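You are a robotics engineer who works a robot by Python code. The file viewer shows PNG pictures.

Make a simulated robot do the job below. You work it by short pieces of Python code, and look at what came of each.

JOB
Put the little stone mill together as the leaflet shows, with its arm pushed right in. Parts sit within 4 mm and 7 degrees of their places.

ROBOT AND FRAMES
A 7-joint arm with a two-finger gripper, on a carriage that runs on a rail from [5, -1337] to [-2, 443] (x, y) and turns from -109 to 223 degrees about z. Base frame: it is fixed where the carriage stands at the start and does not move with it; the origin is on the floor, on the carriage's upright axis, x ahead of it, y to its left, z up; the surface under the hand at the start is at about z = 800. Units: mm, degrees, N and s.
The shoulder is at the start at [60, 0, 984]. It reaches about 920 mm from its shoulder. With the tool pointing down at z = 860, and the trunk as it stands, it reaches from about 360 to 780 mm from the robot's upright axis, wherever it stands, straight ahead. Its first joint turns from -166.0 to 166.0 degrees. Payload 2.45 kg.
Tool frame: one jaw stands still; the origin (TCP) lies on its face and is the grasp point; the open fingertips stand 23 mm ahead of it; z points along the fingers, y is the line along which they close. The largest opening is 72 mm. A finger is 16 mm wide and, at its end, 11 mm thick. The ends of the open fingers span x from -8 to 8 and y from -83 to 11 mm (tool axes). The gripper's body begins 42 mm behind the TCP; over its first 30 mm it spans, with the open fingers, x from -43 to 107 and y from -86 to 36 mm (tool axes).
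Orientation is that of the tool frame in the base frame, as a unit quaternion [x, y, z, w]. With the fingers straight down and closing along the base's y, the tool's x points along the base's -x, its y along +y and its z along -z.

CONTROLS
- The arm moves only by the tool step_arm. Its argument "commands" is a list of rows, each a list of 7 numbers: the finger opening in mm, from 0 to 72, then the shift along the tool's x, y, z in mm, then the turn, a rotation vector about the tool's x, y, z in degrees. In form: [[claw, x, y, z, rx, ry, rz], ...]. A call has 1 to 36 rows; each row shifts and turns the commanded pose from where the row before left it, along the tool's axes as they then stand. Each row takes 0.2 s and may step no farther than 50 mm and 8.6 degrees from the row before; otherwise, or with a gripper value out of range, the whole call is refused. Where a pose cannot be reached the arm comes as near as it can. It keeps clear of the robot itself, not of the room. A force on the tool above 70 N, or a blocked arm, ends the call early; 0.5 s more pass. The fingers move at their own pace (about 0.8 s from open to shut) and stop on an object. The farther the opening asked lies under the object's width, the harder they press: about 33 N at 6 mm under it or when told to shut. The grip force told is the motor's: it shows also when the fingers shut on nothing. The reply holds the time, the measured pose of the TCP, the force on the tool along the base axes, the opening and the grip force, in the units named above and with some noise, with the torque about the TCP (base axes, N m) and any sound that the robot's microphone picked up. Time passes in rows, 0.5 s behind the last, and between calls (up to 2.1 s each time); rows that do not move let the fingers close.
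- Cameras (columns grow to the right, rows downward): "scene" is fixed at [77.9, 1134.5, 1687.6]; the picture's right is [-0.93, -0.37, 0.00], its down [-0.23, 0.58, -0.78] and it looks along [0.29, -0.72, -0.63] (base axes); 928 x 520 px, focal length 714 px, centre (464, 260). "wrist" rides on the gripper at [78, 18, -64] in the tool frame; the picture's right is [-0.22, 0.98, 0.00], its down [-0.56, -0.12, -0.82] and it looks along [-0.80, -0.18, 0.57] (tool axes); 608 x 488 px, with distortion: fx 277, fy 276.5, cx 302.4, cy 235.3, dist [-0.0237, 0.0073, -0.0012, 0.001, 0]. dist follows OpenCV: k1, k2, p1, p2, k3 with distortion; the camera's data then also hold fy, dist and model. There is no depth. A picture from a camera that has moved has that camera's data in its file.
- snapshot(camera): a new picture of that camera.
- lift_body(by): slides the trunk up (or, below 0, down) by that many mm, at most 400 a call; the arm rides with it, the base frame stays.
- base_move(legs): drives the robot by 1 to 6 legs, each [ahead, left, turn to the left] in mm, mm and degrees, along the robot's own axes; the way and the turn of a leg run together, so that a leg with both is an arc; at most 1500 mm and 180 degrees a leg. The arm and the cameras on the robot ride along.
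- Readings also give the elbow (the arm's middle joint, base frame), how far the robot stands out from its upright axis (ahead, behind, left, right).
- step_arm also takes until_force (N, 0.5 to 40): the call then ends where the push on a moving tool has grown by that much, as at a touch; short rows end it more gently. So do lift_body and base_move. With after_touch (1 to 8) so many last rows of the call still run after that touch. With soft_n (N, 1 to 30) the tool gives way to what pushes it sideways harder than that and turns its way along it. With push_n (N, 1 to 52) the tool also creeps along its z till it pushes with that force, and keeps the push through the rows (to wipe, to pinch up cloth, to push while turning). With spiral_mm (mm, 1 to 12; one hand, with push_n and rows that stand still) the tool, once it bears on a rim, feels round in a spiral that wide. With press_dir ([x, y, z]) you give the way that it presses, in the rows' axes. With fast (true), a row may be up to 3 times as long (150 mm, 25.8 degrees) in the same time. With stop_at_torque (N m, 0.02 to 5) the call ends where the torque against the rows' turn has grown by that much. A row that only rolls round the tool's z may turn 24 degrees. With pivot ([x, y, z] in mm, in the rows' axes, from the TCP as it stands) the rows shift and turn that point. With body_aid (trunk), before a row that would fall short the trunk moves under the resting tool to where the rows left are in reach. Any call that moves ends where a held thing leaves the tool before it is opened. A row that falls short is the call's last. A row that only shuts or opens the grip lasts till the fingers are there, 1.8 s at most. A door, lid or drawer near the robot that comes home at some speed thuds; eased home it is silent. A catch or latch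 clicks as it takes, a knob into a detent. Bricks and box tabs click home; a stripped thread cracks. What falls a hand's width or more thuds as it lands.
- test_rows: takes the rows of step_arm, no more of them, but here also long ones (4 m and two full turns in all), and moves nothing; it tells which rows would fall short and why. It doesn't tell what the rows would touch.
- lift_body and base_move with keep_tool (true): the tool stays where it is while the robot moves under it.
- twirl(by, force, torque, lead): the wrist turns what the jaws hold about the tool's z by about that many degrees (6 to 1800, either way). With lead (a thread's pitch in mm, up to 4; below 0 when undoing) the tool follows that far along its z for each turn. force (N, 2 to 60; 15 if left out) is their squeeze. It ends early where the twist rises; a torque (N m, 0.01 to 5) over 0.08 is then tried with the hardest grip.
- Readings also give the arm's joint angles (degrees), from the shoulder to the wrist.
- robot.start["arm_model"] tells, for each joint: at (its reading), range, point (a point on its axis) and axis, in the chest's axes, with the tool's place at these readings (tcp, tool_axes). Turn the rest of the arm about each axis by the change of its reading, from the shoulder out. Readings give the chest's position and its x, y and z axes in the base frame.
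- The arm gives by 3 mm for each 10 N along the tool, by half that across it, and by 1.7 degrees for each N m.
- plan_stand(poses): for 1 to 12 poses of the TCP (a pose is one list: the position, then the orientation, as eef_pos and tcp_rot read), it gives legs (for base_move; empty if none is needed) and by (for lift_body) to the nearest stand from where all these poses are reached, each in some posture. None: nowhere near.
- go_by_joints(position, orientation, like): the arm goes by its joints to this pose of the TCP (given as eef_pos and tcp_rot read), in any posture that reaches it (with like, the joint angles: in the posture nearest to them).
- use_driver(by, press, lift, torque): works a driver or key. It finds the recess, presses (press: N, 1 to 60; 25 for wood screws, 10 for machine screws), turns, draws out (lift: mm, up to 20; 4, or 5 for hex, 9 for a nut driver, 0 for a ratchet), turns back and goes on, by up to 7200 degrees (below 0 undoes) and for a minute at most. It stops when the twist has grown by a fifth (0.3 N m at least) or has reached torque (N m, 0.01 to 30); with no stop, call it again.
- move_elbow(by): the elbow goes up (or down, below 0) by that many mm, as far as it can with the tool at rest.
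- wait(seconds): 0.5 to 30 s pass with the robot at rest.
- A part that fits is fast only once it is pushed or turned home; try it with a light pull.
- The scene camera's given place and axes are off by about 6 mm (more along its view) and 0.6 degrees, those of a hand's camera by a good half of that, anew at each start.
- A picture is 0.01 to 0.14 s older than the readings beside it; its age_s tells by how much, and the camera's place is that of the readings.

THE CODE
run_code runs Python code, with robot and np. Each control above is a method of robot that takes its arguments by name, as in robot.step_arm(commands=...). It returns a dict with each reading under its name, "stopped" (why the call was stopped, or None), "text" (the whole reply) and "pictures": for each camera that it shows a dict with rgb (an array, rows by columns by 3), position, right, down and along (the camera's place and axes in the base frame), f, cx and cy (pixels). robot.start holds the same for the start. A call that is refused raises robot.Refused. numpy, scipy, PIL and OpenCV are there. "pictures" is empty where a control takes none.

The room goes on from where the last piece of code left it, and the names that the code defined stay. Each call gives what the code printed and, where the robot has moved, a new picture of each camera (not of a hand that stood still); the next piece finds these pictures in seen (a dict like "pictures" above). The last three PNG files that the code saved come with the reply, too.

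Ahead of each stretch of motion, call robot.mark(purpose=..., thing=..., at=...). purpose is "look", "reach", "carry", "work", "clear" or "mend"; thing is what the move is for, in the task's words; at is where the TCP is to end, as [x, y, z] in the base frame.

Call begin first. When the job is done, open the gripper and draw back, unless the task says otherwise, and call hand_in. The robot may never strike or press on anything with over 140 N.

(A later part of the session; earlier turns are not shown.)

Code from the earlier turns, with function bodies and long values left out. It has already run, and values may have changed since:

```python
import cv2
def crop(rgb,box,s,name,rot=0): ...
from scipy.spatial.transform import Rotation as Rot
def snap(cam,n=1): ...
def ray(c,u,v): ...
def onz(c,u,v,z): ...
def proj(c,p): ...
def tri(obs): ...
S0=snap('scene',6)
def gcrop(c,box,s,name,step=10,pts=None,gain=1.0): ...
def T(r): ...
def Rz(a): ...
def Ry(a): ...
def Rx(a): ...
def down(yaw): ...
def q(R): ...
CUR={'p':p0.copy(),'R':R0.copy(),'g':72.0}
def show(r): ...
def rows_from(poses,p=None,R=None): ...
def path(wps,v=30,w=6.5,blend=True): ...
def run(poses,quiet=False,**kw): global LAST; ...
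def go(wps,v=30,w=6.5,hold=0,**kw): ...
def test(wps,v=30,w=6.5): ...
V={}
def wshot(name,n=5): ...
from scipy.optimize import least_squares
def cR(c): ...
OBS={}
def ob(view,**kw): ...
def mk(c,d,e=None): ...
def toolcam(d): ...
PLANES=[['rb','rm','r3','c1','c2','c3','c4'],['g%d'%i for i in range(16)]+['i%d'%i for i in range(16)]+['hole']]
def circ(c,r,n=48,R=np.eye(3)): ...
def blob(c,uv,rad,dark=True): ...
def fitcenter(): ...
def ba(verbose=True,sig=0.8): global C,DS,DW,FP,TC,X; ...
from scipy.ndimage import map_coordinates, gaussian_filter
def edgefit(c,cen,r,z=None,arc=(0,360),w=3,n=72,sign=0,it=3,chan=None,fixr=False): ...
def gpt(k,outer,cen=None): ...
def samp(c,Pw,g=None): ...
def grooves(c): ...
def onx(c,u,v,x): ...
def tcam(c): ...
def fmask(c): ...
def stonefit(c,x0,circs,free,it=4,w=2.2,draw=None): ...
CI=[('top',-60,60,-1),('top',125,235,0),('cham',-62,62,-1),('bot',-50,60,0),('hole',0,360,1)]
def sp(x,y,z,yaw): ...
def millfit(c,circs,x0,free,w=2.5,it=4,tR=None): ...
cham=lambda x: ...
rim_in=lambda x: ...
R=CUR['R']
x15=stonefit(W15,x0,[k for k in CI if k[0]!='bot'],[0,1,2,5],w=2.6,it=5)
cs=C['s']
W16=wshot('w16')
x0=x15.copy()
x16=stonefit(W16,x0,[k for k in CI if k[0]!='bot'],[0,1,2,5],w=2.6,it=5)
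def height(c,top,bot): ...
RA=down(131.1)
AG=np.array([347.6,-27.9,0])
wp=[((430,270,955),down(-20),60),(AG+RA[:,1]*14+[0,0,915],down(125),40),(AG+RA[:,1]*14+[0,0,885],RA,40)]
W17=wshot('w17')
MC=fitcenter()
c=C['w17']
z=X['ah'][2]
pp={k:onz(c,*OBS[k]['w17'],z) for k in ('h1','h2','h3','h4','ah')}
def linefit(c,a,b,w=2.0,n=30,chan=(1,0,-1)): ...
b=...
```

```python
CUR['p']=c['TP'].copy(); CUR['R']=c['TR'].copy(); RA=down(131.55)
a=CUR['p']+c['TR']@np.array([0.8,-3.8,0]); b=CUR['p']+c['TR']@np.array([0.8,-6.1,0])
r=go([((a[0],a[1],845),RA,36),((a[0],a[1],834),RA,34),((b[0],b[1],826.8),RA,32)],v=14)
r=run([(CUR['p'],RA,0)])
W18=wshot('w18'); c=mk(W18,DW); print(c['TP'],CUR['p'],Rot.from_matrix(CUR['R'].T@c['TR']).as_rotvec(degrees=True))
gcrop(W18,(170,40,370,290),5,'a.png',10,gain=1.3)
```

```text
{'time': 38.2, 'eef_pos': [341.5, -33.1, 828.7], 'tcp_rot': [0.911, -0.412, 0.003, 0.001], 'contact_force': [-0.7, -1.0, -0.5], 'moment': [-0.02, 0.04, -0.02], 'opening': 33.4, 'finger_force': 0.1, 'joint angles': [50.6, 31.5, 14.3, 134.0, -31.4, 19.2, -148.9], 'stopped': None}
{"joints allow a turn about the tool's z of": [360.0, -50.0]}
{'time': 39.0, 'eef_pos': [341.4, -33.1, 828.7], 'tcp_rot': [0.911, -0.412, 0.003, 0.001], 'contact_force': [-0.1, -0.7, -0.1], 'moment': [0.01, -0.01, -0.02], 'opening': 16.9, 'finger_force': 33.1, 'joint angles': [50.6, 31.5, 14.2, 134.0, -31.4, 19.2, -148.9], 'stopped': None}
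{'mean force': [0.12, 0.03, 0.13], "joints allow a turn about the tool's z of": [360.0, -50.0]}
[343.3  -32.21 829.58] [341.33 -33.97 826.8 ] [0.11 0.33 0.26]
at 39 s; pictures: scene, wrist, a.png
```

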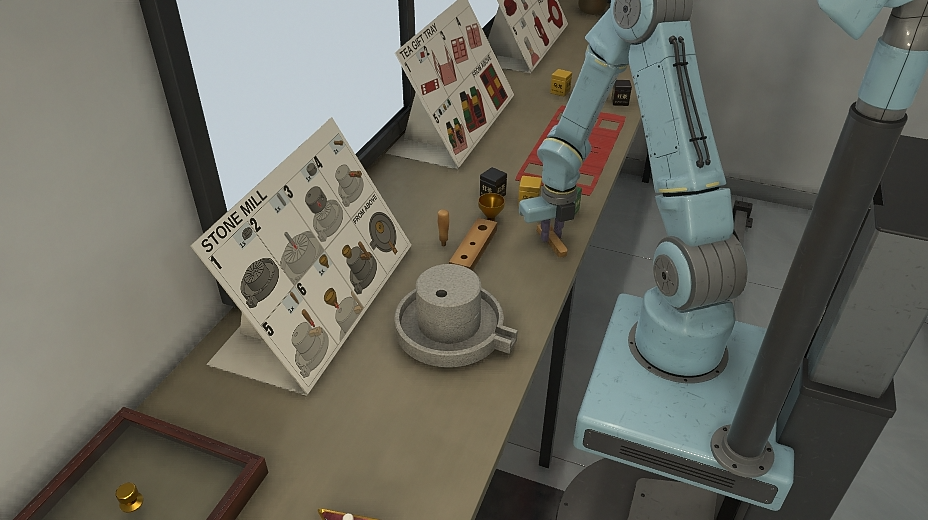

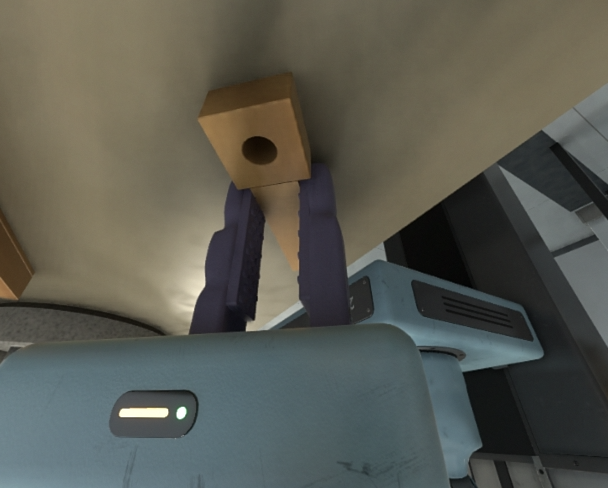

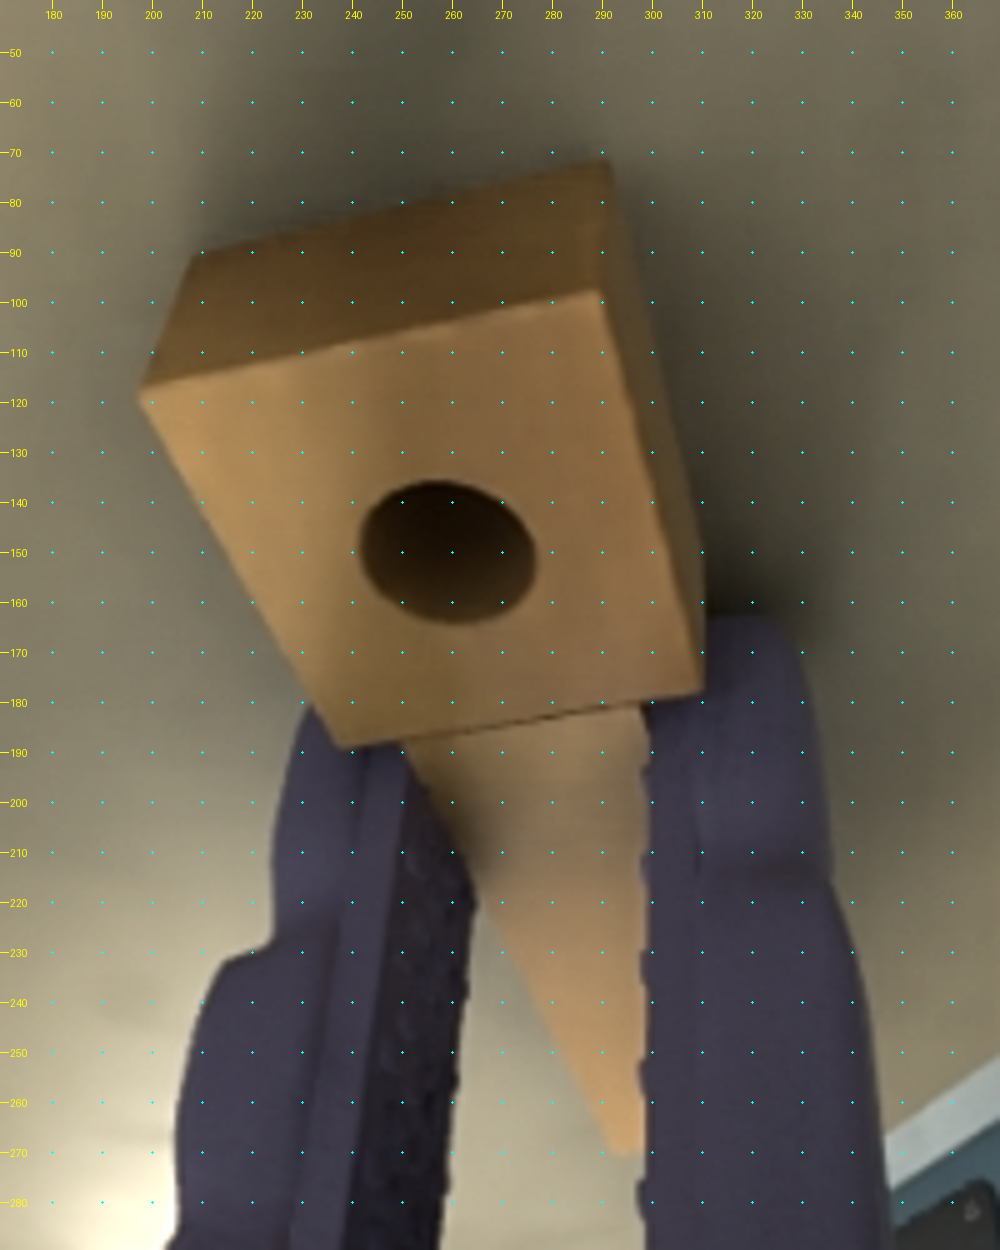

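```python
# arm model: origin at hole centre on top face, axes like the tool's
AM={'h1':(15,-14,0),'h2':(15,14,0),'h3':(-15,14,0),'h4':(-15,-14,0),'h1b':(15,-14,14),'h2b':(15,14,14)}
AU={'h1':(196.8,117.6),'h2':(289.6,97.3),'h3':(310.5,177.8),'h4':(237.5,189.5),'h1b':(208.3,90.3),'h2b':(291.6,71.2)}
def armfit(AU):
    f=lambda x:(proj(TC,x[:3]+np.array([AM[k] for k in AU])@Rot.from_rotvec(np.radians(x[3:])).as_matrix().T)-np.array(list(AU.values()))).ravel()
    s=least_squares(f,[26,-8.5,13,0,0,0]); print(s.x,s.fun); return s.x
xa=armfit(AU); Ra=Rot.from_rotvec(np.radians(xa[3:])).as_matrix()
o,d=ray(TC,295,270.7); n=Ra[:,2]; p=o+d*((xa[:3]-o)@n)/(d@n); print('tip top edge',p,Ra.T@(p-xa[:3]))
o,d=ray(TC,290,264); p=o+d*((xa[:3]-o)@n)/(d@n); print('left edge',p,Ra.T@(p-xa[:3]))
robot.mark(purpose='carry',thing='wooden arm',at=[430,180,909])
CUR['p']=np.array([342,-33,828.8])
r=go([((346,-20,865),down(128),0),((385,100,908),down(102),0),((411,165,911),down(92),0)],v=32,w=7)
W19=wshot('w19',8); c=mk(W19,DW); print(c['TP'],CUR['p'],Rot.from_matrix(CUR['R'].T@c['TR']).as_rotvec(degrees=True))
gcrop(W19,(235,220,325,330),11,'a.png',5,gain=1.8)
```

```text
[25.34 -8.39 12.6  -1.85  0.06 -0.56] [-0.57 -0.86 -0.03 -0.08  0.69 -0.04  0.41 -1.14 -1.04  1.1   0.67  0.9 ]
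tip top edge [-58.46 -16.54  12.96] [-83.72  -8.97  -0.  ]
left edge [-50.28 -17.4   12.97] [-75.52  -9.75  -0.  ]
{'time': 41.3, 'eef_pos': [415.6, 165.1, 907.4], 'tcp_rot': [0.718, -0.696, 0.0, -0.003], 'contact_force': [-0.6, -0.2, -0.1], 'moment': [0.0, -0.02, 0.0], 'opening': 16.9, 'finger_force': 33.0, 'joint angles': [17.6, 19.3, 15.0, 132.3, -18.2, 33.7, -95.5], 'stopped': None}
{"joints allow a turn about the tool's z of": [360.0, -120.0]}
[416.4  165.04 909.5 ] [411. 165. 911.] [ 0.21 -0.24  0.08]
at 41 s; pictures: scene, wrist, a.png
```

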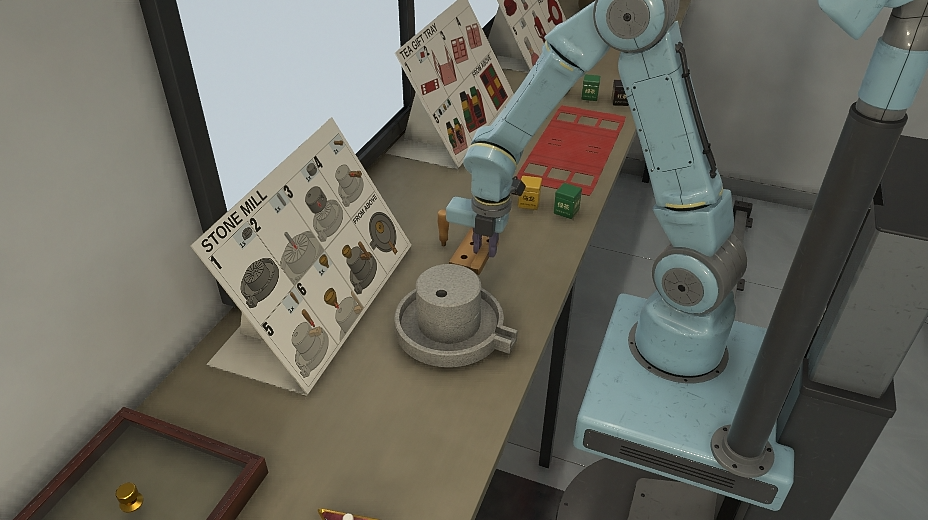

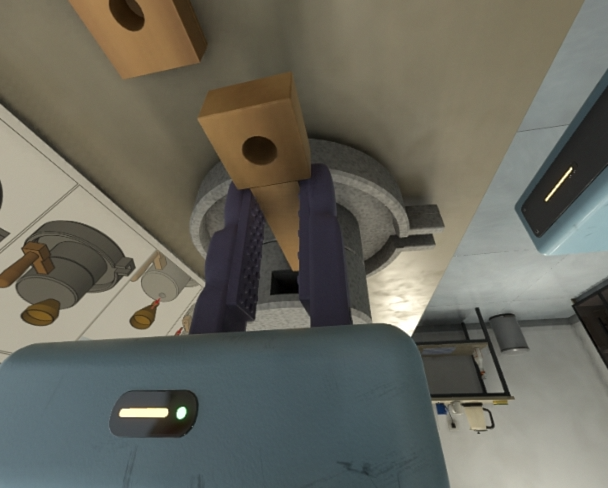

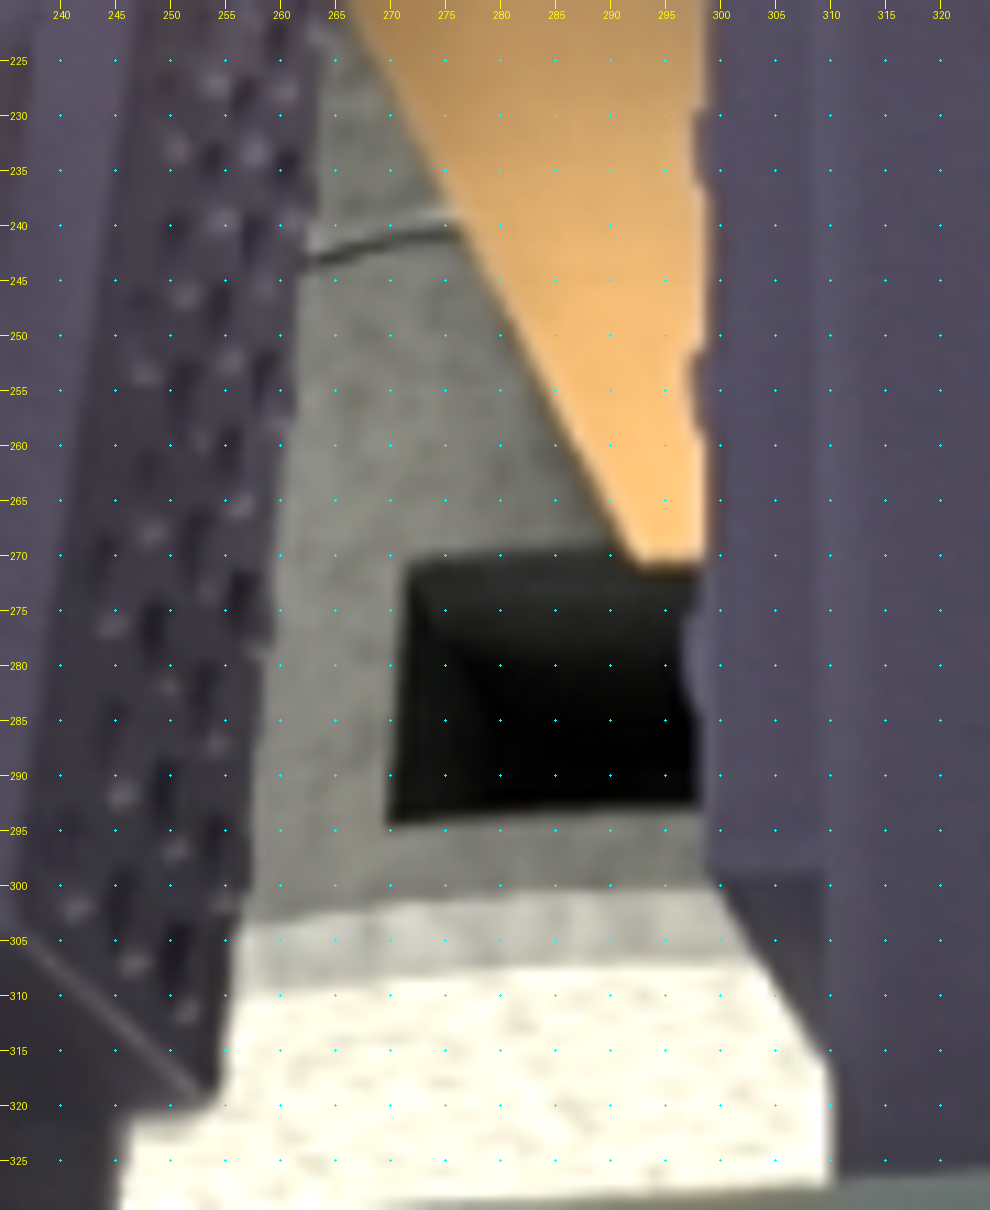

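```python
gcrop(W19,(90,0,230,90),8,'a.png',10,gain=1.4)
gcrop(W19,(330,190,460,330),8,'b.png',10,gain=1.6)
gcrop(W19,(185,60,325,205),8,'c.png',10,gain=1.6)
def oncyl(c,u,v,cen,r):
    o,d=ray(c,u,v); a=d[:2]@d[:2]; b=2*d[:2]@(o[:2]-cen[:2]); cc=((o[:2]-cen[:2])**2).sum()-r*r; t=(-b-np.sqrt(b*b-4*a*cc))/(2*a); return o+d*t
S19=snap('scene',6); cs2=dict(C['s']); cs2['rgb']=S19['rgb']
print(edgefit(cs2,[443,323,910.4],9.6,sign=1))
```

```text
(array([442.81, 323.86, 910.4 ]), np.float64(9.38), 0.19)
at 41 s; pictures: a.png, b.png, c.png
```

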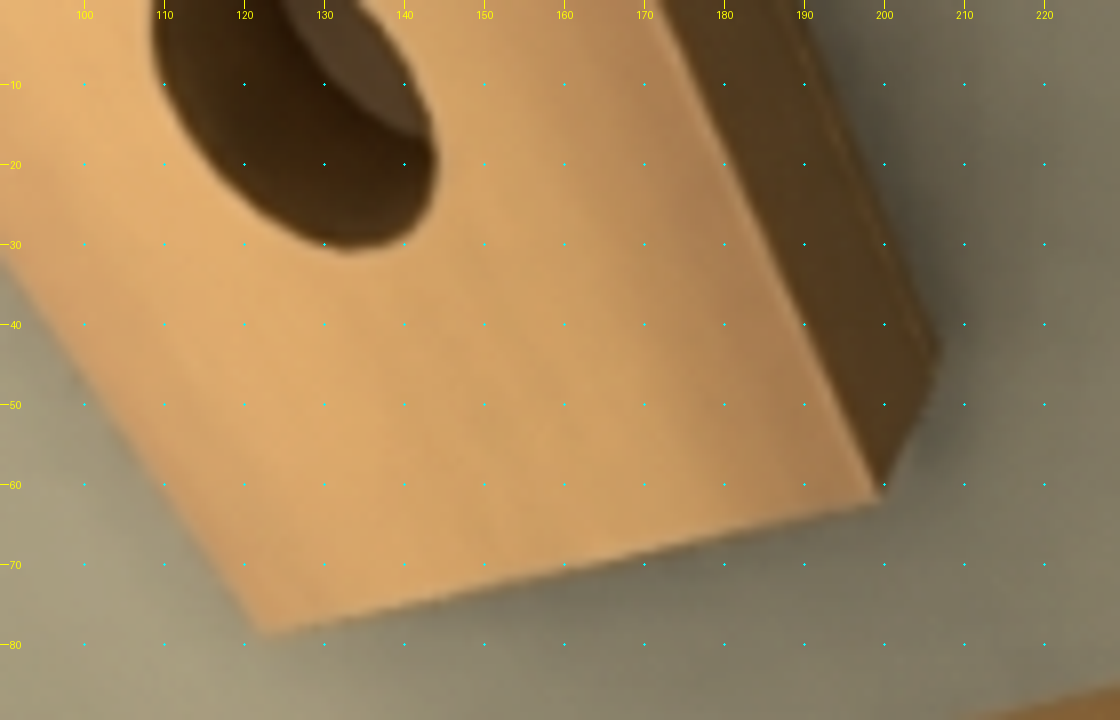

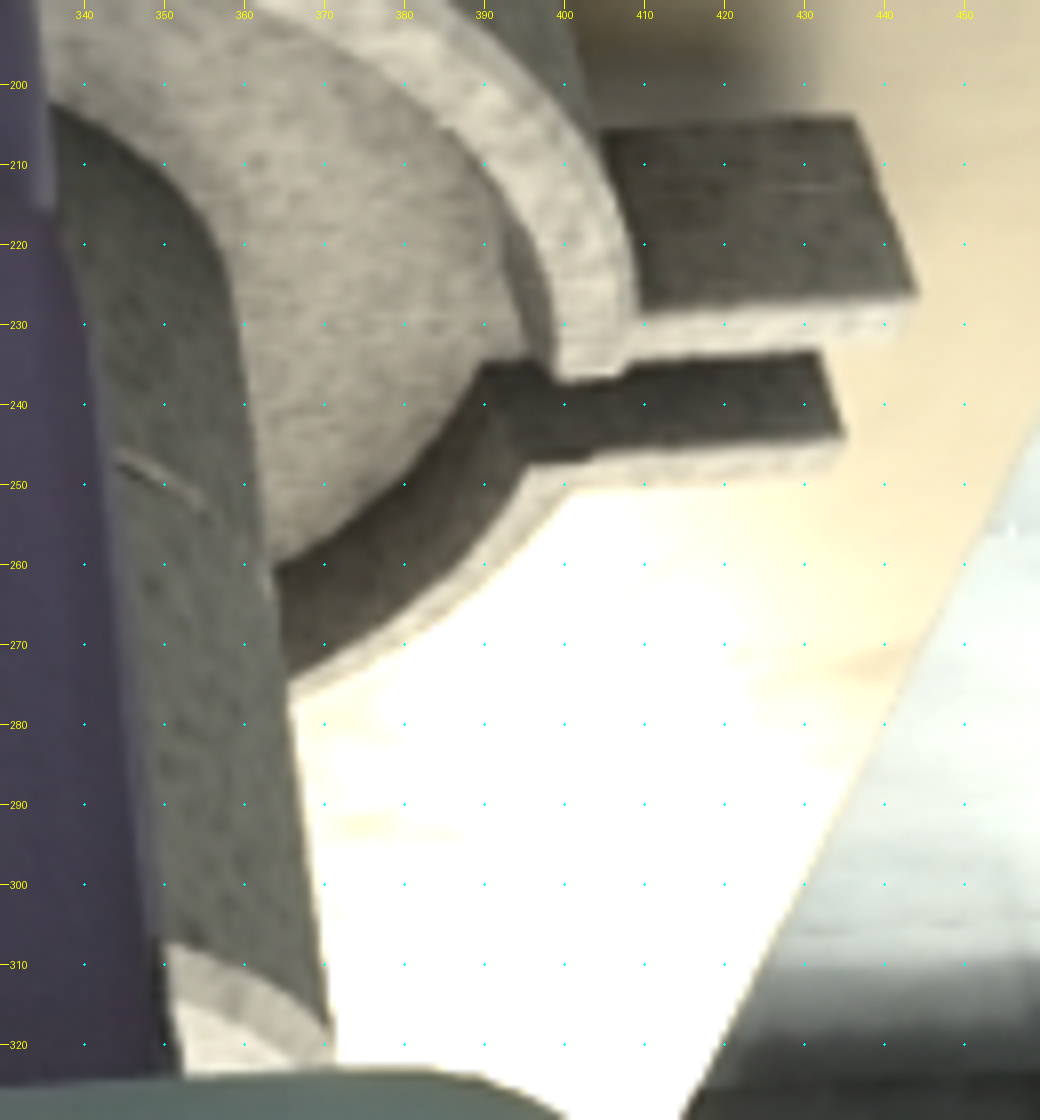

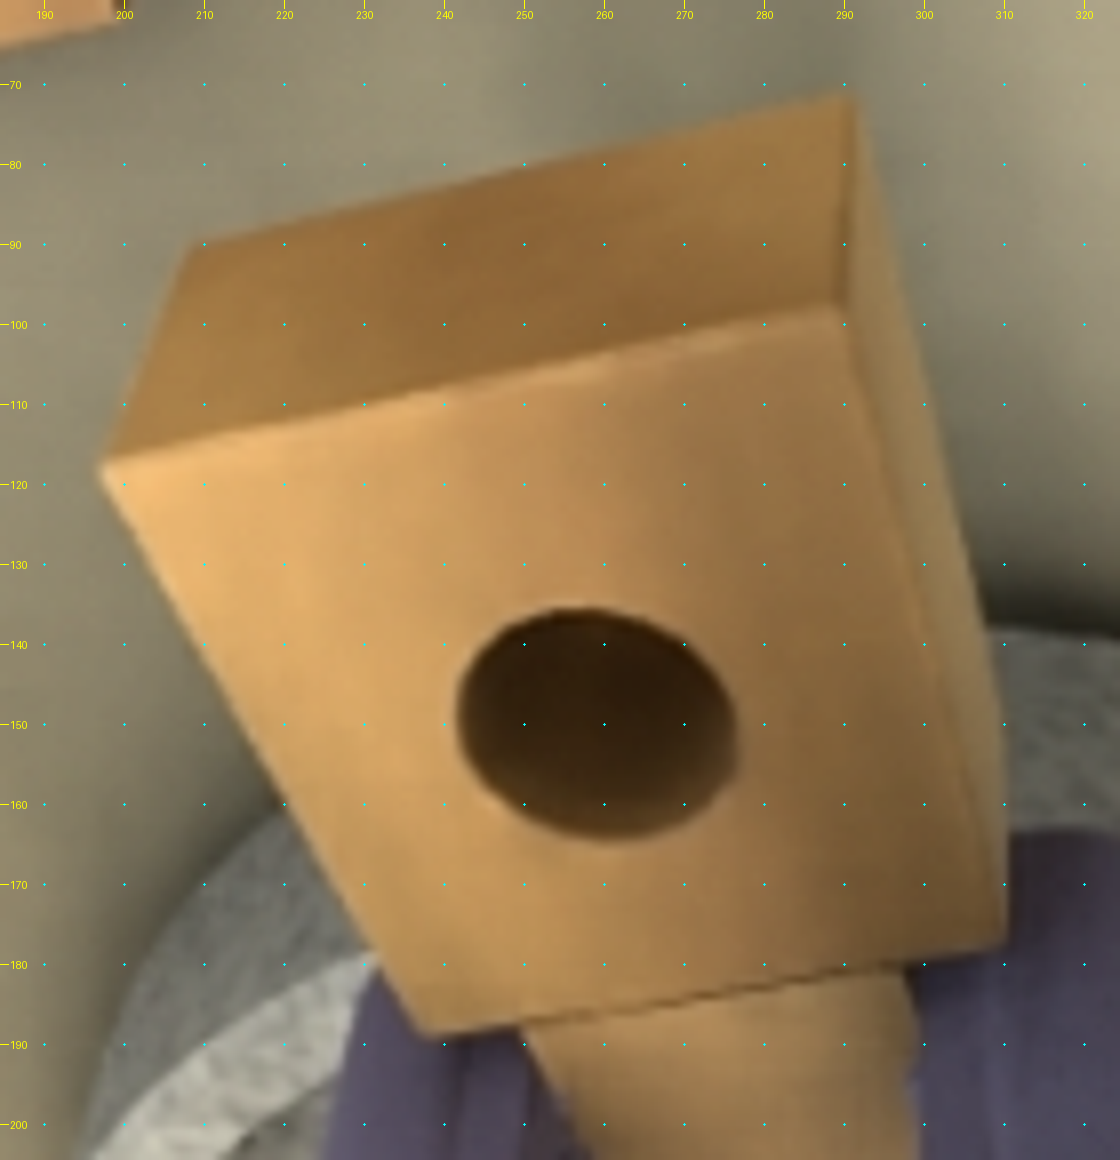

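```python
c=mk(W19,DW); e=edgefit(c,X['r3'],6.8,sign=1,w=2.5); print(e)
ob('w19',c1=(199.8,62.3),c2=(122.2,79.4),c1b=(207.4,43),r3=tuple(proj(c,e[0])[0]))
ba(False); MC=fitcenter(); c=C['w19']
for cy in (294.2,295.5):
    cen=np.array([442.1,cy,0]); print('centre',cen)
    for k,uv in dict(sb=(271.5,270.8),st=(269.7,294.6),sb2=(287,269.3),st2=(287,293.1),seam=(270,241.5),ch1=(287,300.6),ch1b=(260,303.1),ch1c=(352,307.7),ch1d=(365,313.3),seam2=(348,249)).items():
        p=oncyl(c,*uv,cen,55); print(k,p,round(np.degrees(np.arctan2(*(p-cen)[[1,0]])),1))
    print('ch2',oncyl(c,287,307.3,cen,52))
for uv in ((360,234),(365.4,280),(371,316)):
    o,d=ray(c,*uv); d2=d[:2]/np.linalg.norm(d[:2]); v=np.array([442.1,294.7])-o[:2]; print('tangent',abs(d2[0]*v[1]-d2[1]*v[0]))
for h in (14,15,16):
    AM['h1b']=(15,-14,h); AM['h2b']=(15,14,h); xa=armfit(AU)
```

```text
(array([485.81, 114.14, 821.1 ]), np.float64(7.03), 0.01)
cost 43.8 234 DW [-1.01 -2.84  1.79 -0.06  0.37 -0.25] sd [0.24 0.42 0.52 0.11 0.1  0.08] 
DS [-6.   -1.07 -1.06  0.17  0.38  0.08] FP [ 7.64  0.75 22.95] cam in tool [ 78.38  17.05 -60.64]
w0 E [-0.63 -0.24  0.1  -0.01  0.03  0.  ] TP [ 397.64   61.34 1071.85] read [ 397.5   60.2 1072. ] cmd [ 397.5   60.2 1072. ]
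w1 E [-0.03 -0.19 -0.3   0.01  0.02 -0.01] TP [416.94 150.22 936.29] read [417.4 150.6 935.8] cmd [417. 149. 935.]
w17 E [-1.02 -0.85 -0.99 -0.06  0.02  0.07] TP [336.27 -37.51 883.42] read [335.5 -38.1 883.3] cmd [337.05 -37.1  885.  ]
w19 E [-0.12  0.3  -1.    0.03  0.   -0.01] TP [416.29 165.37 908.53] read [415.6 165.1 907.4] cmd [411. 165. 911.]
w2 E [-0.06 -0.33 -0.75 -0.03  0.01 -0.02] TP [414.4  145.92 869.69] read [413.3 145.6 868.8] cmd [414.6 146.  871. ]
w4 E [ 1.37  0.21 -0.41  0.02 -0.01 -0.01] TP [440.96 298.31 923.87] read [441.6 298.5 923.7] cmd [442.32 298.7  926.  ]
w5 E [-0.04  0.22  0.09 -0.02  0.    0.01] TP [442.42 298.87 889.32] read [442.4 300.  888.4] cmd [442.4 300.  888.4]
w6 E [-0.35  0.29  0.    0.01 -0.01  0.01] TP [455.38 313.91 926.57] read [455.2 313.9 925.8] cmd [455. 314. 925.]
w7 E [-0.16 -0.52 -0.75 -0.01  0.02 -0.01] TP [453.86 509.17 926.1 ] read [454.1 508.5 925.5] cmd [455. 509. 925.]
[ 442.04  294.12   51.14   14.76 -110.65  -97.18] 0.1370347848786082
centre [442.1 294.2   0. ]
sb [449.66 239.72 886.55] -82.1
st [449.73 239.73 902.82] -82.0
sb2 [439.33 239.27 886.63] -92.9
st2 [438.8 239.3 902.8] -93.4
seam [452.41 240.17 863.34] -79.2
ch1 [438.64 239.31 907.56] -93.6
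ch1b [455.88 240.95 907.4 ] -75.5
ch1c [401.02 257.63 907.77] -138.3
ch1d [392.92 269.57 907.86] -153.4
seam2 [399.6  259.29 863.53] -140.6
ch2 [439.22 242.28 910.59]
centre [442.1 295.5   0. ]
sb [450.09 241.08 885.82] -81.6
st [450.16 241.09 902.24] -81.6
sb2 [439.65 240.55 885.94] -92.6
st2 [439.11 240.58 902.25] -93.1
seam [452.87 241.56 862.39] -78.7
ch1 [438.95 240.59 907.05] -93.3
ch1b [456.38 242.39 906.83] -74.9
ch1c [401.02 258.93 907.31] -138.3
ch1d [392.85 271.01 907.39] -153.6
seam2 [399.59 260.61 862.72] -140.6
ch2 [439.53 243.56 910.11]
tangent 54.7186743207559
tangent 53.89214231729275
tangent 54.353028334836935
[25.29 -8.43 12.7  -1.82  0.01 -0.54] [-0.57 -0.86 -0.03 -0.08  0.69 -0.04  0.41 -1.14 -1.04  1.1   0.67  0.9 ]
[24.94 -8.59 13.04 -1.   -0.51 -0.35] [-0.21 -0.4   0.    0.05  0.28  0.04  0.17 -0.53 -0.46  0.54  0.27  0.25]
[24.62 -8.75 13.37 -0.21 -1.1  -0.17] [ 0.16 -0.05  0.03  0.1  -0.1   0.14 -0.05  0.09  0.1   0.05 -0.16 -0.3 ]
at 41 s; pictures: none, as the robot has not moved
```

```python
def edgepts(c,A,B,wpx=3,n=25,chan=(1,1,1),sign=0):
    g=c['rgb'].astype(float)@np.array(chan,float); out=[]
    uv=proj(c,np.linspace(A,B,n)); t=uv[-1]-uv[0]; t/=np.linalg.norm(t); nn=np.array([-t[1],t[0]])
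    for p in uv:
        Q=p+np.outer(np.linspace(-wpx,wpx,61),nn); pr=map_coordinates(g,[Q[:,1],Q[:,0]],order=1)
        d=np.gradient(gaussian_filter(pr,0.5*30/wpx,mode='nearest')); d=np.abs(d) if sign==0 else sign*d; out.append(Q[np.argmax(d)])
    return np.array(out)
def armedges(s):
    hw,hl,hh,sw,st,sb=s
    return {'endtop':((hl,-12,0),(hl,12,0)),'endbot':((hl,-12,hh),(hl,12,hh)),'lefttop':((13,-hw,0),(-8,-hw,0)),'righttop':((13,hw,0),(-13,hw,0)),'rightbot':((13,hw,hh),(-13,hw,hh)),
      'leftv':((hl,-hw,2),(hl,-hw,14)),'rightv':((-hl,hw,2),(-hl,hw,12)),'frontL':((-hl,-13,0),(-hl,-10.5,0)),'frontR':((-hl,10.5,0),(-hl,13,0)),
      'sl':((-40,-sw,st),(-75,-sw,st)),'sl0':((-18,-sw,st),(-40,-sw,st)),'sr':((-18,sw,st),(-52,sw,st)),'srb':((-28,sw,sb),(-60,sw,sb))}
RB=(1,0,-1); GG=(1,1,1)
use={'w19':dict(endtop=GG,endbot=RB,lefttop=RB,rightbot=RB,leftv=RB,rightv=RB,frontL=RB,frontR=RB,sl=RB),
     'w17':dict(endtop=GG,endbot=RB,lefttop=RB,righttop=GG,rightbot=RB,leftv=RB,frontL=RB,frontR=RB,sl=RB,sl0=RB,sr=GG,srb=RB)}
c17=C['w17']; x=np.concatenate([[14,15,16,9,0,16],xa,c17['TR'].T@(X['ah']-c17['TP']),[0,0,-0.24]])
for it in range(3):
    EP=[]
    for j,v in enumerate(use):
        tc=tcam(V[v]); ps=x[6+6*j:12+6*j]; R=Rot.from_rotvec(np.radians(ps[3:])).as_matrix(); ed=armedges(x[:6])
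        for k,ch in use[v].items():
            A,B=[ps[:3]+R@np.array(p) for p in ed[k]]; EP.append((j,k,edgepts(tc,A,B,3,int(np.linalg.norm(A-B))+2,ch)))
    def f(x,det=False):
        out=[]; ed=armedges(x[:6])
        for j,k,U in EP:
            ps=x[6+6*j:12+6*j]; R=Rot.from_rotvec(np.radians(ps[3:])).as_matrix(); a,b=proj(TC,[ps[:3]+R@np.array(p) for p in ed[k]]); t=(b-a)/np.linalg.norm(b-a)
            out.append((U-a)@[-t[1],t[0]])
            if det: print(j,k,round(out[-1].mean(),2),round(out[-1].std(),2))
        return np.concatenate(out)
    s=least_squares(f,x,loss='cauchy',f_scale=0.4); 
    s=least_squares(lambda y:np.concatenate([f(y),[(y[14]-67.5)*5]]),x,loss='cauchy',f_scale=0.4); x=s.x
print(x[:6],x[6:12],x[12:]); f(x,True); print('level in w17',Rot.from_matrix(c17['TR'].T@RA).as_rotvec(degrees=True))
xa=x[6:12].copy()
g=W19['rgb'].astype(float).mean(2)
print(np.round(g[265:275,280:288].mean(1)),np.round(g[289:310,283:292].mean(1)),np.round(g[280:286,266:276].mean(0)))
```

```text
[13.94 14.86 15.95  9.11  0.07  5.51] [25.14 -8.58 12.74 -0.35 -1.2  -0.34] [ 27.19 -16.03  67.5   -0.3   -0.36  -0.34]
0 endtop -0.03 0.15
0 endbot 0.03 0.12
0 lefttop 0.06 0.1
0 rightbot -0.04 0.13
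0 leftv 0.04 0.19
0 rightv -0.01 0.16
0 frontL -0.15 0.11
0 frontR -0.11 0.07
0 sl 0.01 0.09
1 endtop -0.05 0.15
1 endbot -0.07 0.17
1 lefttop 0.03 0.08
1 righttop 0.02 0.07
1 rightbot 0.05 0.19
1 leftv 0.34 0.27
1 frontL 0.02 0.04
1 frontR 0.26 0.04
1 sl -0.01 0.08
1 sl0 0.0 0.1
1 sr -0.0 0.1
1 srb -0.83 1.33
level in w17 [ 0.12  0.18 -0.23]
[60. 60. 61. 62. 52. 33. 27. 25. 27. 24.] [  1.   2.   2.   2.  23.  57.  69.  67.  66.  67.  66.  69.  97. 105. 104. 105. 105. 104. 112. 139. 140.] [75. 74. 73. 73. 63. 25. 10. 11. 10.  9.]
at 41 s; pictures: none, as the robot has not moved
```

```python
def armpts(zs=(0,16)):
    P_=[]
    for z in zs:
        for xx in np.arange(-84,-14,6): P_+= [(xx,9,z),(xx,-9,z)]
        for xx in (-15,15): P_+=[(xx,14,z),(xx,-14,z)]
    return X['ah']+np.array(P_)@RA.T
gcrop(W17,(265,80,315,205),9,'a.png',5,proj(C['w17'],armpts()),gain=3)
gcrop(S0,(528,214,578,264),20,'b.png',5,proj(C['s'],armpts()),gain=1.6)
gcrop(W16,(70,222,120,262),20,'c.png',5,proj(mk(W16,DW),armpts()),gain=1.5)
```

```text
at 41 s; pictures: a.png, b.png, c.png
```

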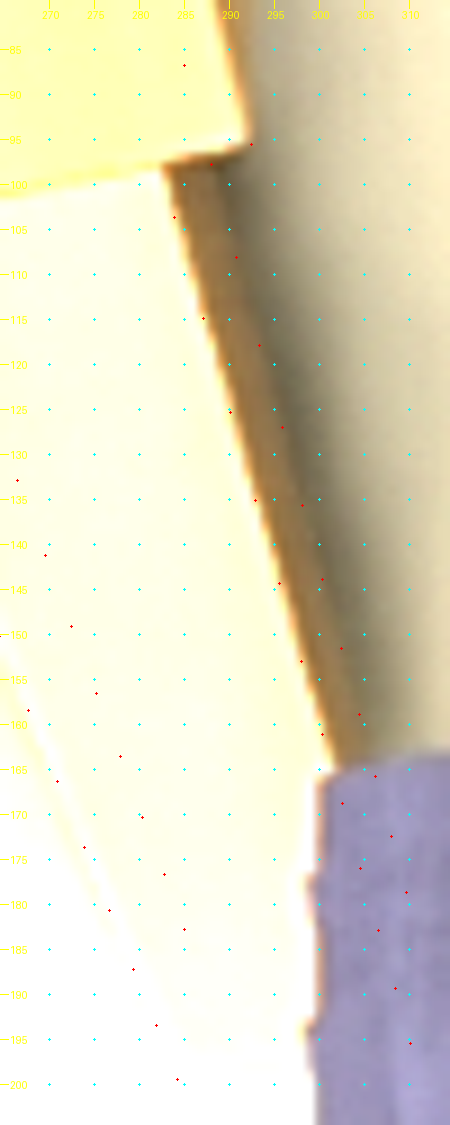

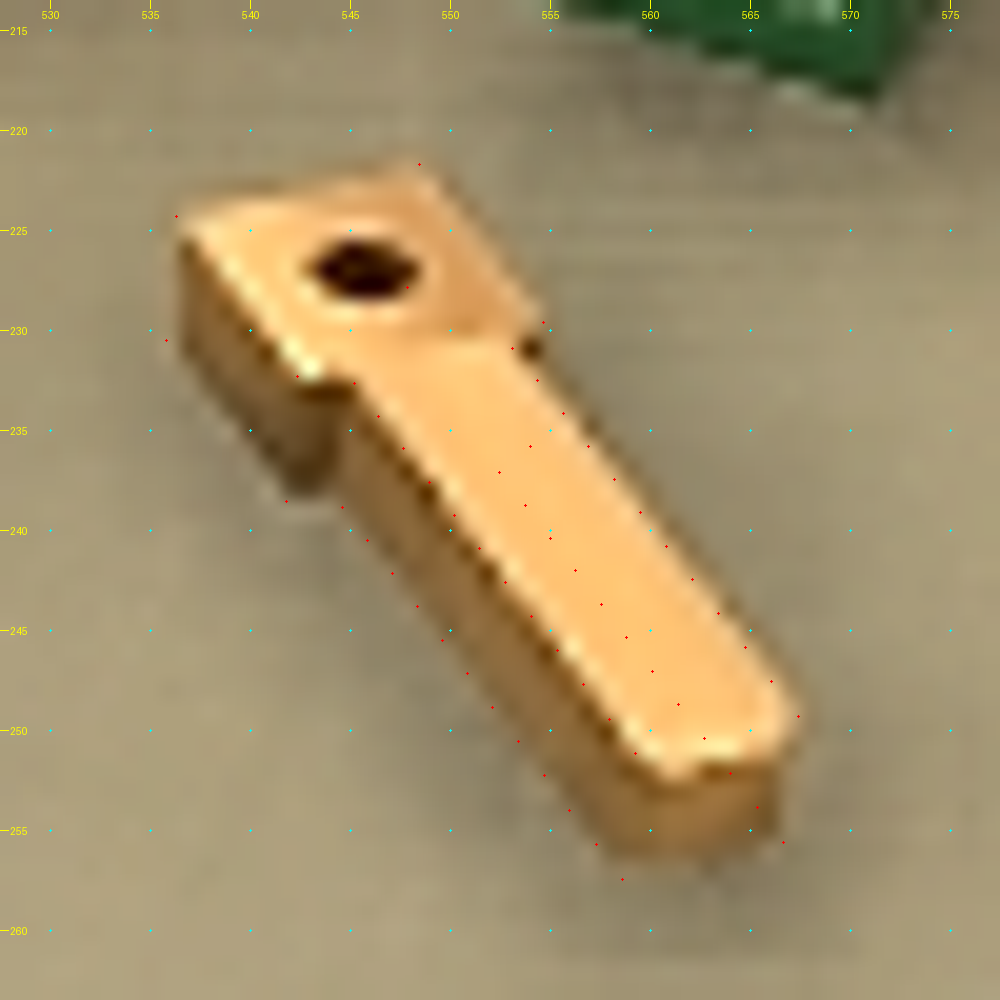

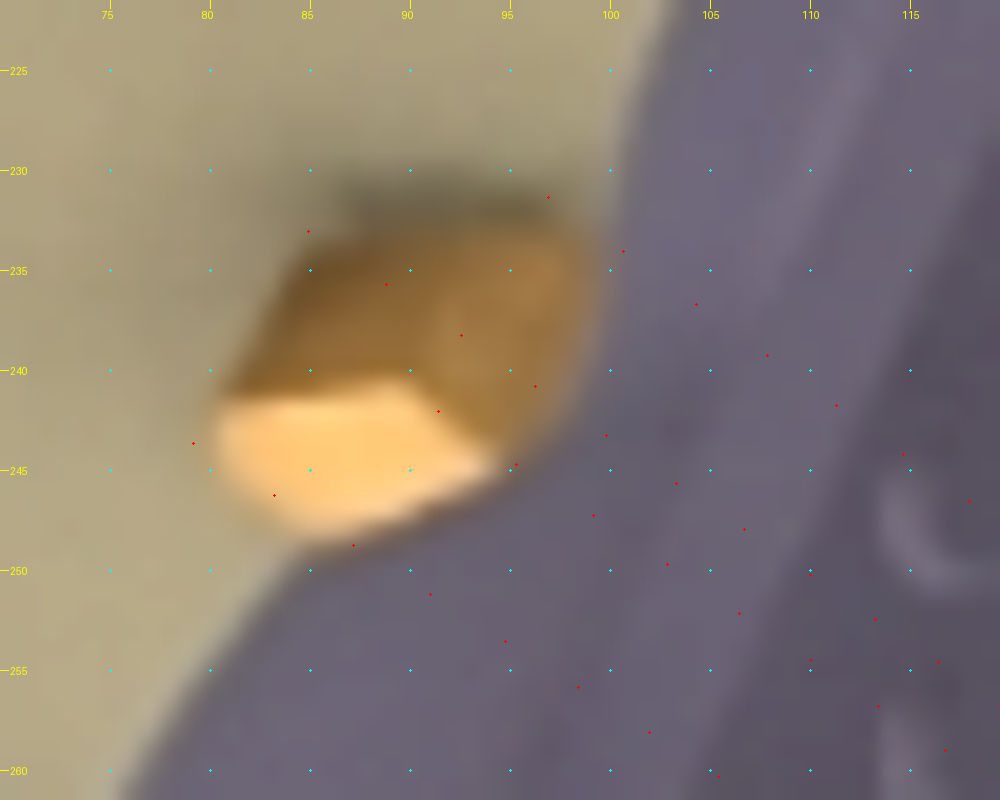

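```python
c=C['w19']; CUR['p']=c['TP'].copy(); CUR['R']=c['TR'].copy()
RI=down(88.3)@Ry(0.7)@Rx(0.2); MOUTH=np.array([440.7,240.6,894.2]); TIP=np.array([-62,-8.3,19.7]); DIN=np.array([np.cos(np.radians(88.3)),np.sin(np.radians(88.3)),0])
tg=MOUTH-5*DIN-RI@TIP; print(tg)
r=go([(tg,RI,0)],v=10)
W20=wshot('w20',8); c=mk(W20,DW); print(c['TP'],CUR['p'],Rot.from_matrix(CUR['R'].T@c['TR']).as_rotvec(degrees=True))
gcrop(W20,(235,220,325,330),11,'a.png',5,gain=1.8)
gcrop(W20,(90,0,250,80),8,'b.png',10,proj(c,list(X.values())),gain=1.4)
```

```text
[430.35 174.12 914.63]
{'time': 42.4, 'eef_pos': [427.5, 171.7, 914.8], 'tcp_rot': [-0.697, 0.717, -0.007, -0.004], 'contact_force': [-0.2, 0.0, 0.3], 'moment': [0.0, -0.02, -0.02], 'opening': 16.9, 'finger_force': 32.2, 'joint angles': [14.3, 19.5, 13.3, 130.0, -19.5, 36.0, -90.3], 'stopped': None}
{"joints allow a turn about the tool's z of": [360.0, -120.0]}
[428.32 170.42 914.07] [430.35 174.12 914.63] [ 0.12  0.28 -0.  ]
at 42 s; pictures: scene, wrist, a.png, b.png
```

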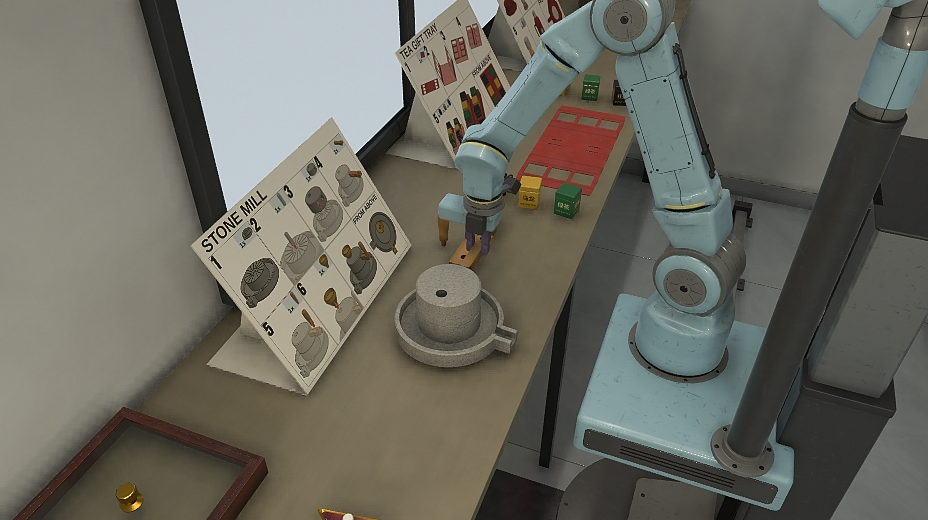

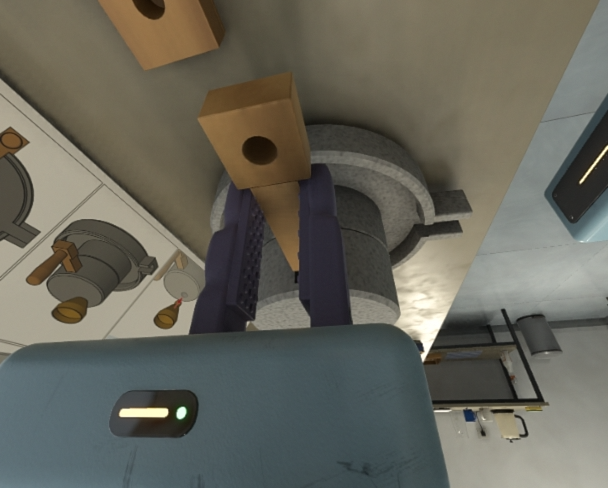

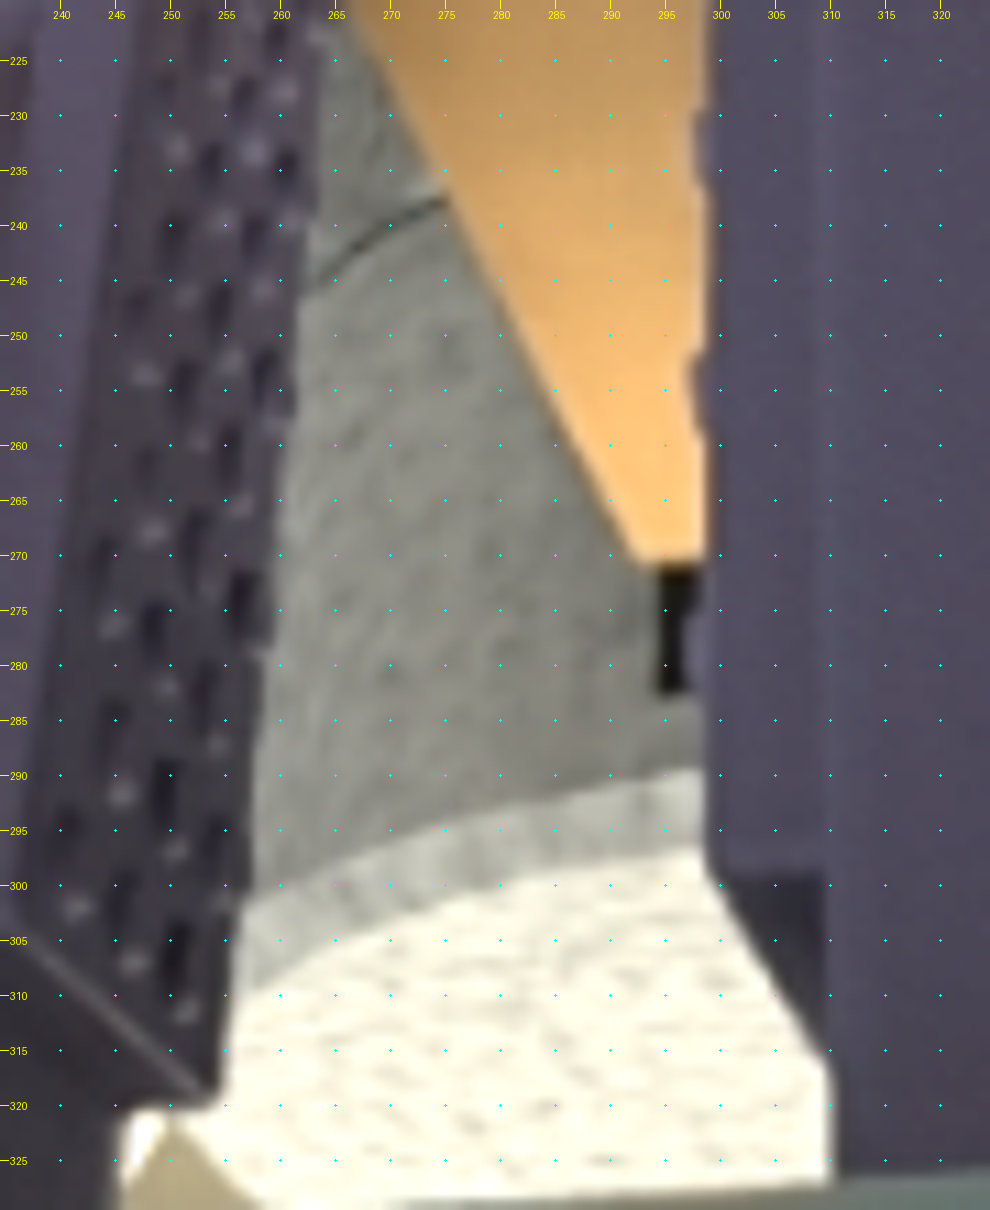

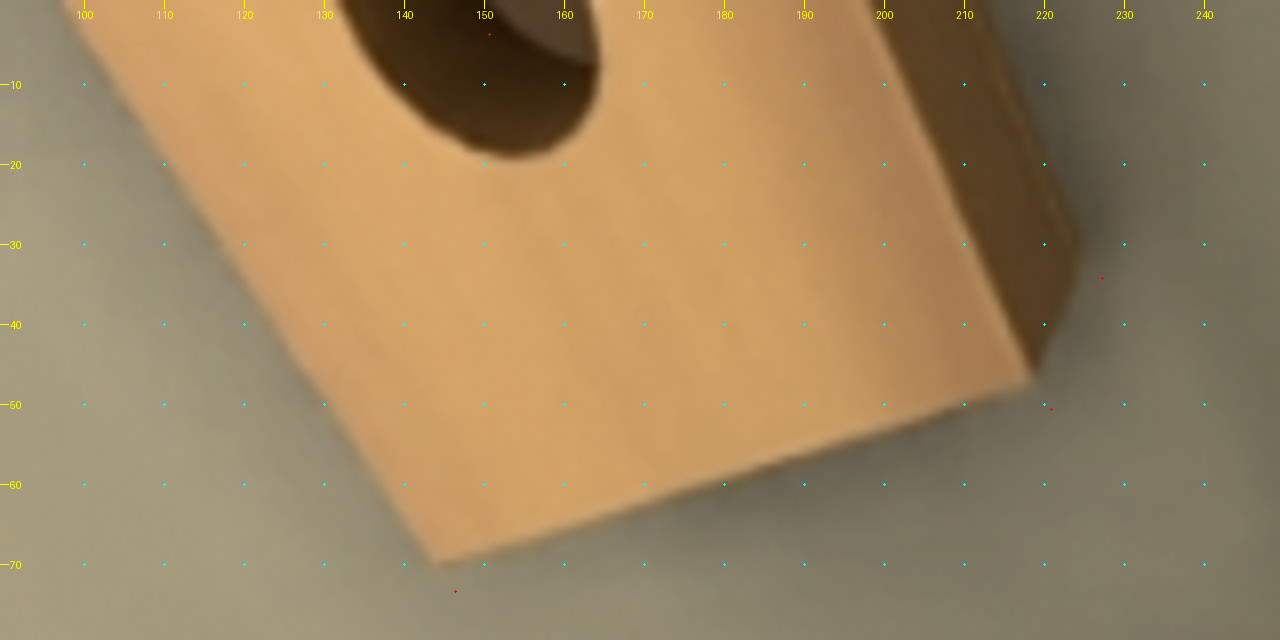

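```python
def locate(W,pts,uvs,rot=0.08):
    f=lambda e:np.concatenate([((proj(mk(W,DW,e),pts)-np.array(uvs))/0.3).ravel(),e/[1.5,1.5,1.5,rot,rot,rot]])
    s=least_squares(f,np.zeros(6)); c=mk(W,DW,s.x); print('E',s.x,'TP',c['TP'],'res',s.fun[:-6]*0.3); return c
ST=np.array([450.1,240.9,902.35])
c=locate(W20,[X['c1'],X['c2'],X['c1b'],ST],[(218.9,47.2),(143.8,70.2),(225,31),(294,282.6)])
print('corner in tool',c['TR'].T@(ST-c['TP']),'mouth in tool',c['TR'].T@(MOUTH-c['TP']))
print(oncyl(c,294,282.6,np.array([442.1,295.3,0]),55),oncyl(c,290,291,np.array([442.1,295.3,0]),55))
print(Rot.from_matrix(RI.T@c['TR']).as_rotvec(degrees=True))
C['w20']=c
```

```text
E [-0.3   1.55  0.32  0.03  0.05 -0.02] TP [427.99 171.99 914.42] res [-0.17 -0.1   0.12  0.17  0.27 -0.11 -0.23  0.08]
corner in tool [-69.73 -19.99  11.  ] mouth in tool [-69.28 -10.57  19.12]
[449.95 240.86 902.33] [452.39 241.27 907.36]
[0.07 0.25 0.01]
at 42 s; pictures: none, as the robot has not moved
```

```python
CUR['p']=c['TP'].copy(); CUR['R']=c['TR'].copy()
robot.mark(purpose='work',thing='wooden arm',at=list(MOUTH+30*DIN-RI@TIP))
tg=MOUTH-1.0*DIN-RI@TIP
r=run([(tg-3*DIN,RI,0),(tg,RI,0)],until_force=4)
W21=wshot('w21',8); c=mk(W21,DW); print(c['TP'],CUR['p'],Rot.from_matrix(CUR['R'].T@c['TR']).as_rotvec(degrees=True))
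def track(Wa,Wb,uv,guess,h=9,s=10):
    ga=Wa['rgb'].astype(np.float32); gb=Wb['rgb'].astype(np.float32)
    t=cv2.getRectSubPix(ga,(2*h+1,2*h+1),tuple(map(float,uv))); w=cv2.getRectSubPix(gb,(2*(h+s)+1,)*2,tuple(map(float,guess)))
    t=cv2.resize(t,None,fx=5,fy=5,interpolation=cv2.INTER_CUBIC); w=cv2.resize(w,None,fx=5,fy=5,interpolation=cv2.INTER_CUBIC)
    m=cv2.matchTemplate(w,t,cv2.TM_CCOEFF_NORMED); _,sc,_,l=cv2.minMaxLoc(m); return (guess[0]+l[0]/5-s,guess[1]+l[1]/5-s),sc
REF=[(X['c1'],(218.9,47.2)),(X['c2'],(143.8,70.2))]
for uv in ((472,209.5),(462.5,229.5)): REF.append((onz(C['w20'],*uv,833),uv))
def relocate(W,ref=None):
    c=mk(W,DW); P_=[];U=[]
    for p,uv in REF:
        g=proj(c,p)[0]
        if g[1]<8: continue
        u,sc=track(W20,W,uv,g)
        if sc>0.9: P_.append(p);U.append(u)
    return locate(W,P_,U)
c=relocate(W21); print('mouth in tool',c['TR'].T@(MOUTH-c['TP']))
gcrop(W21,(255,240,325,310),12,'a.png',5,proj(c,ST),gain=1.8)
```

```text
{'time': 43.3, 'eef_pos': [430.1, 179.6, 916.0], 'tcp_rot': [-0.697, 0.717, -0.007, -0.004], 'contact_force': [-0.1, -0.7, -0.4], 'moment': [0.03, 0.02, 0.02], 'opening': 16.9, 'finger_force': 32.8, 'joint angles': [13.3, 19.6, 13.5, 129.6, -19.7, 36.5, -89.3], 'stopped': None}
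{"joints allow a turn about the tool's z of": [360.0, -120.0]}
[430.85 179.57 915.11] [430.47 178.12 914.63] [0.02 0.23 0.02]
E [-0.54 -0.53  0.25 -0.01 -0.01  0.05] TP [430.27 179.04 915.35] res [ 0.01 -0.03 -0.04  0.09 -0.03 -0.09  0.09  0.  ]
mouth in tool [-62.18  -8.54  20.16]
at 43 s; pictures: scene, wrist, a.png
```

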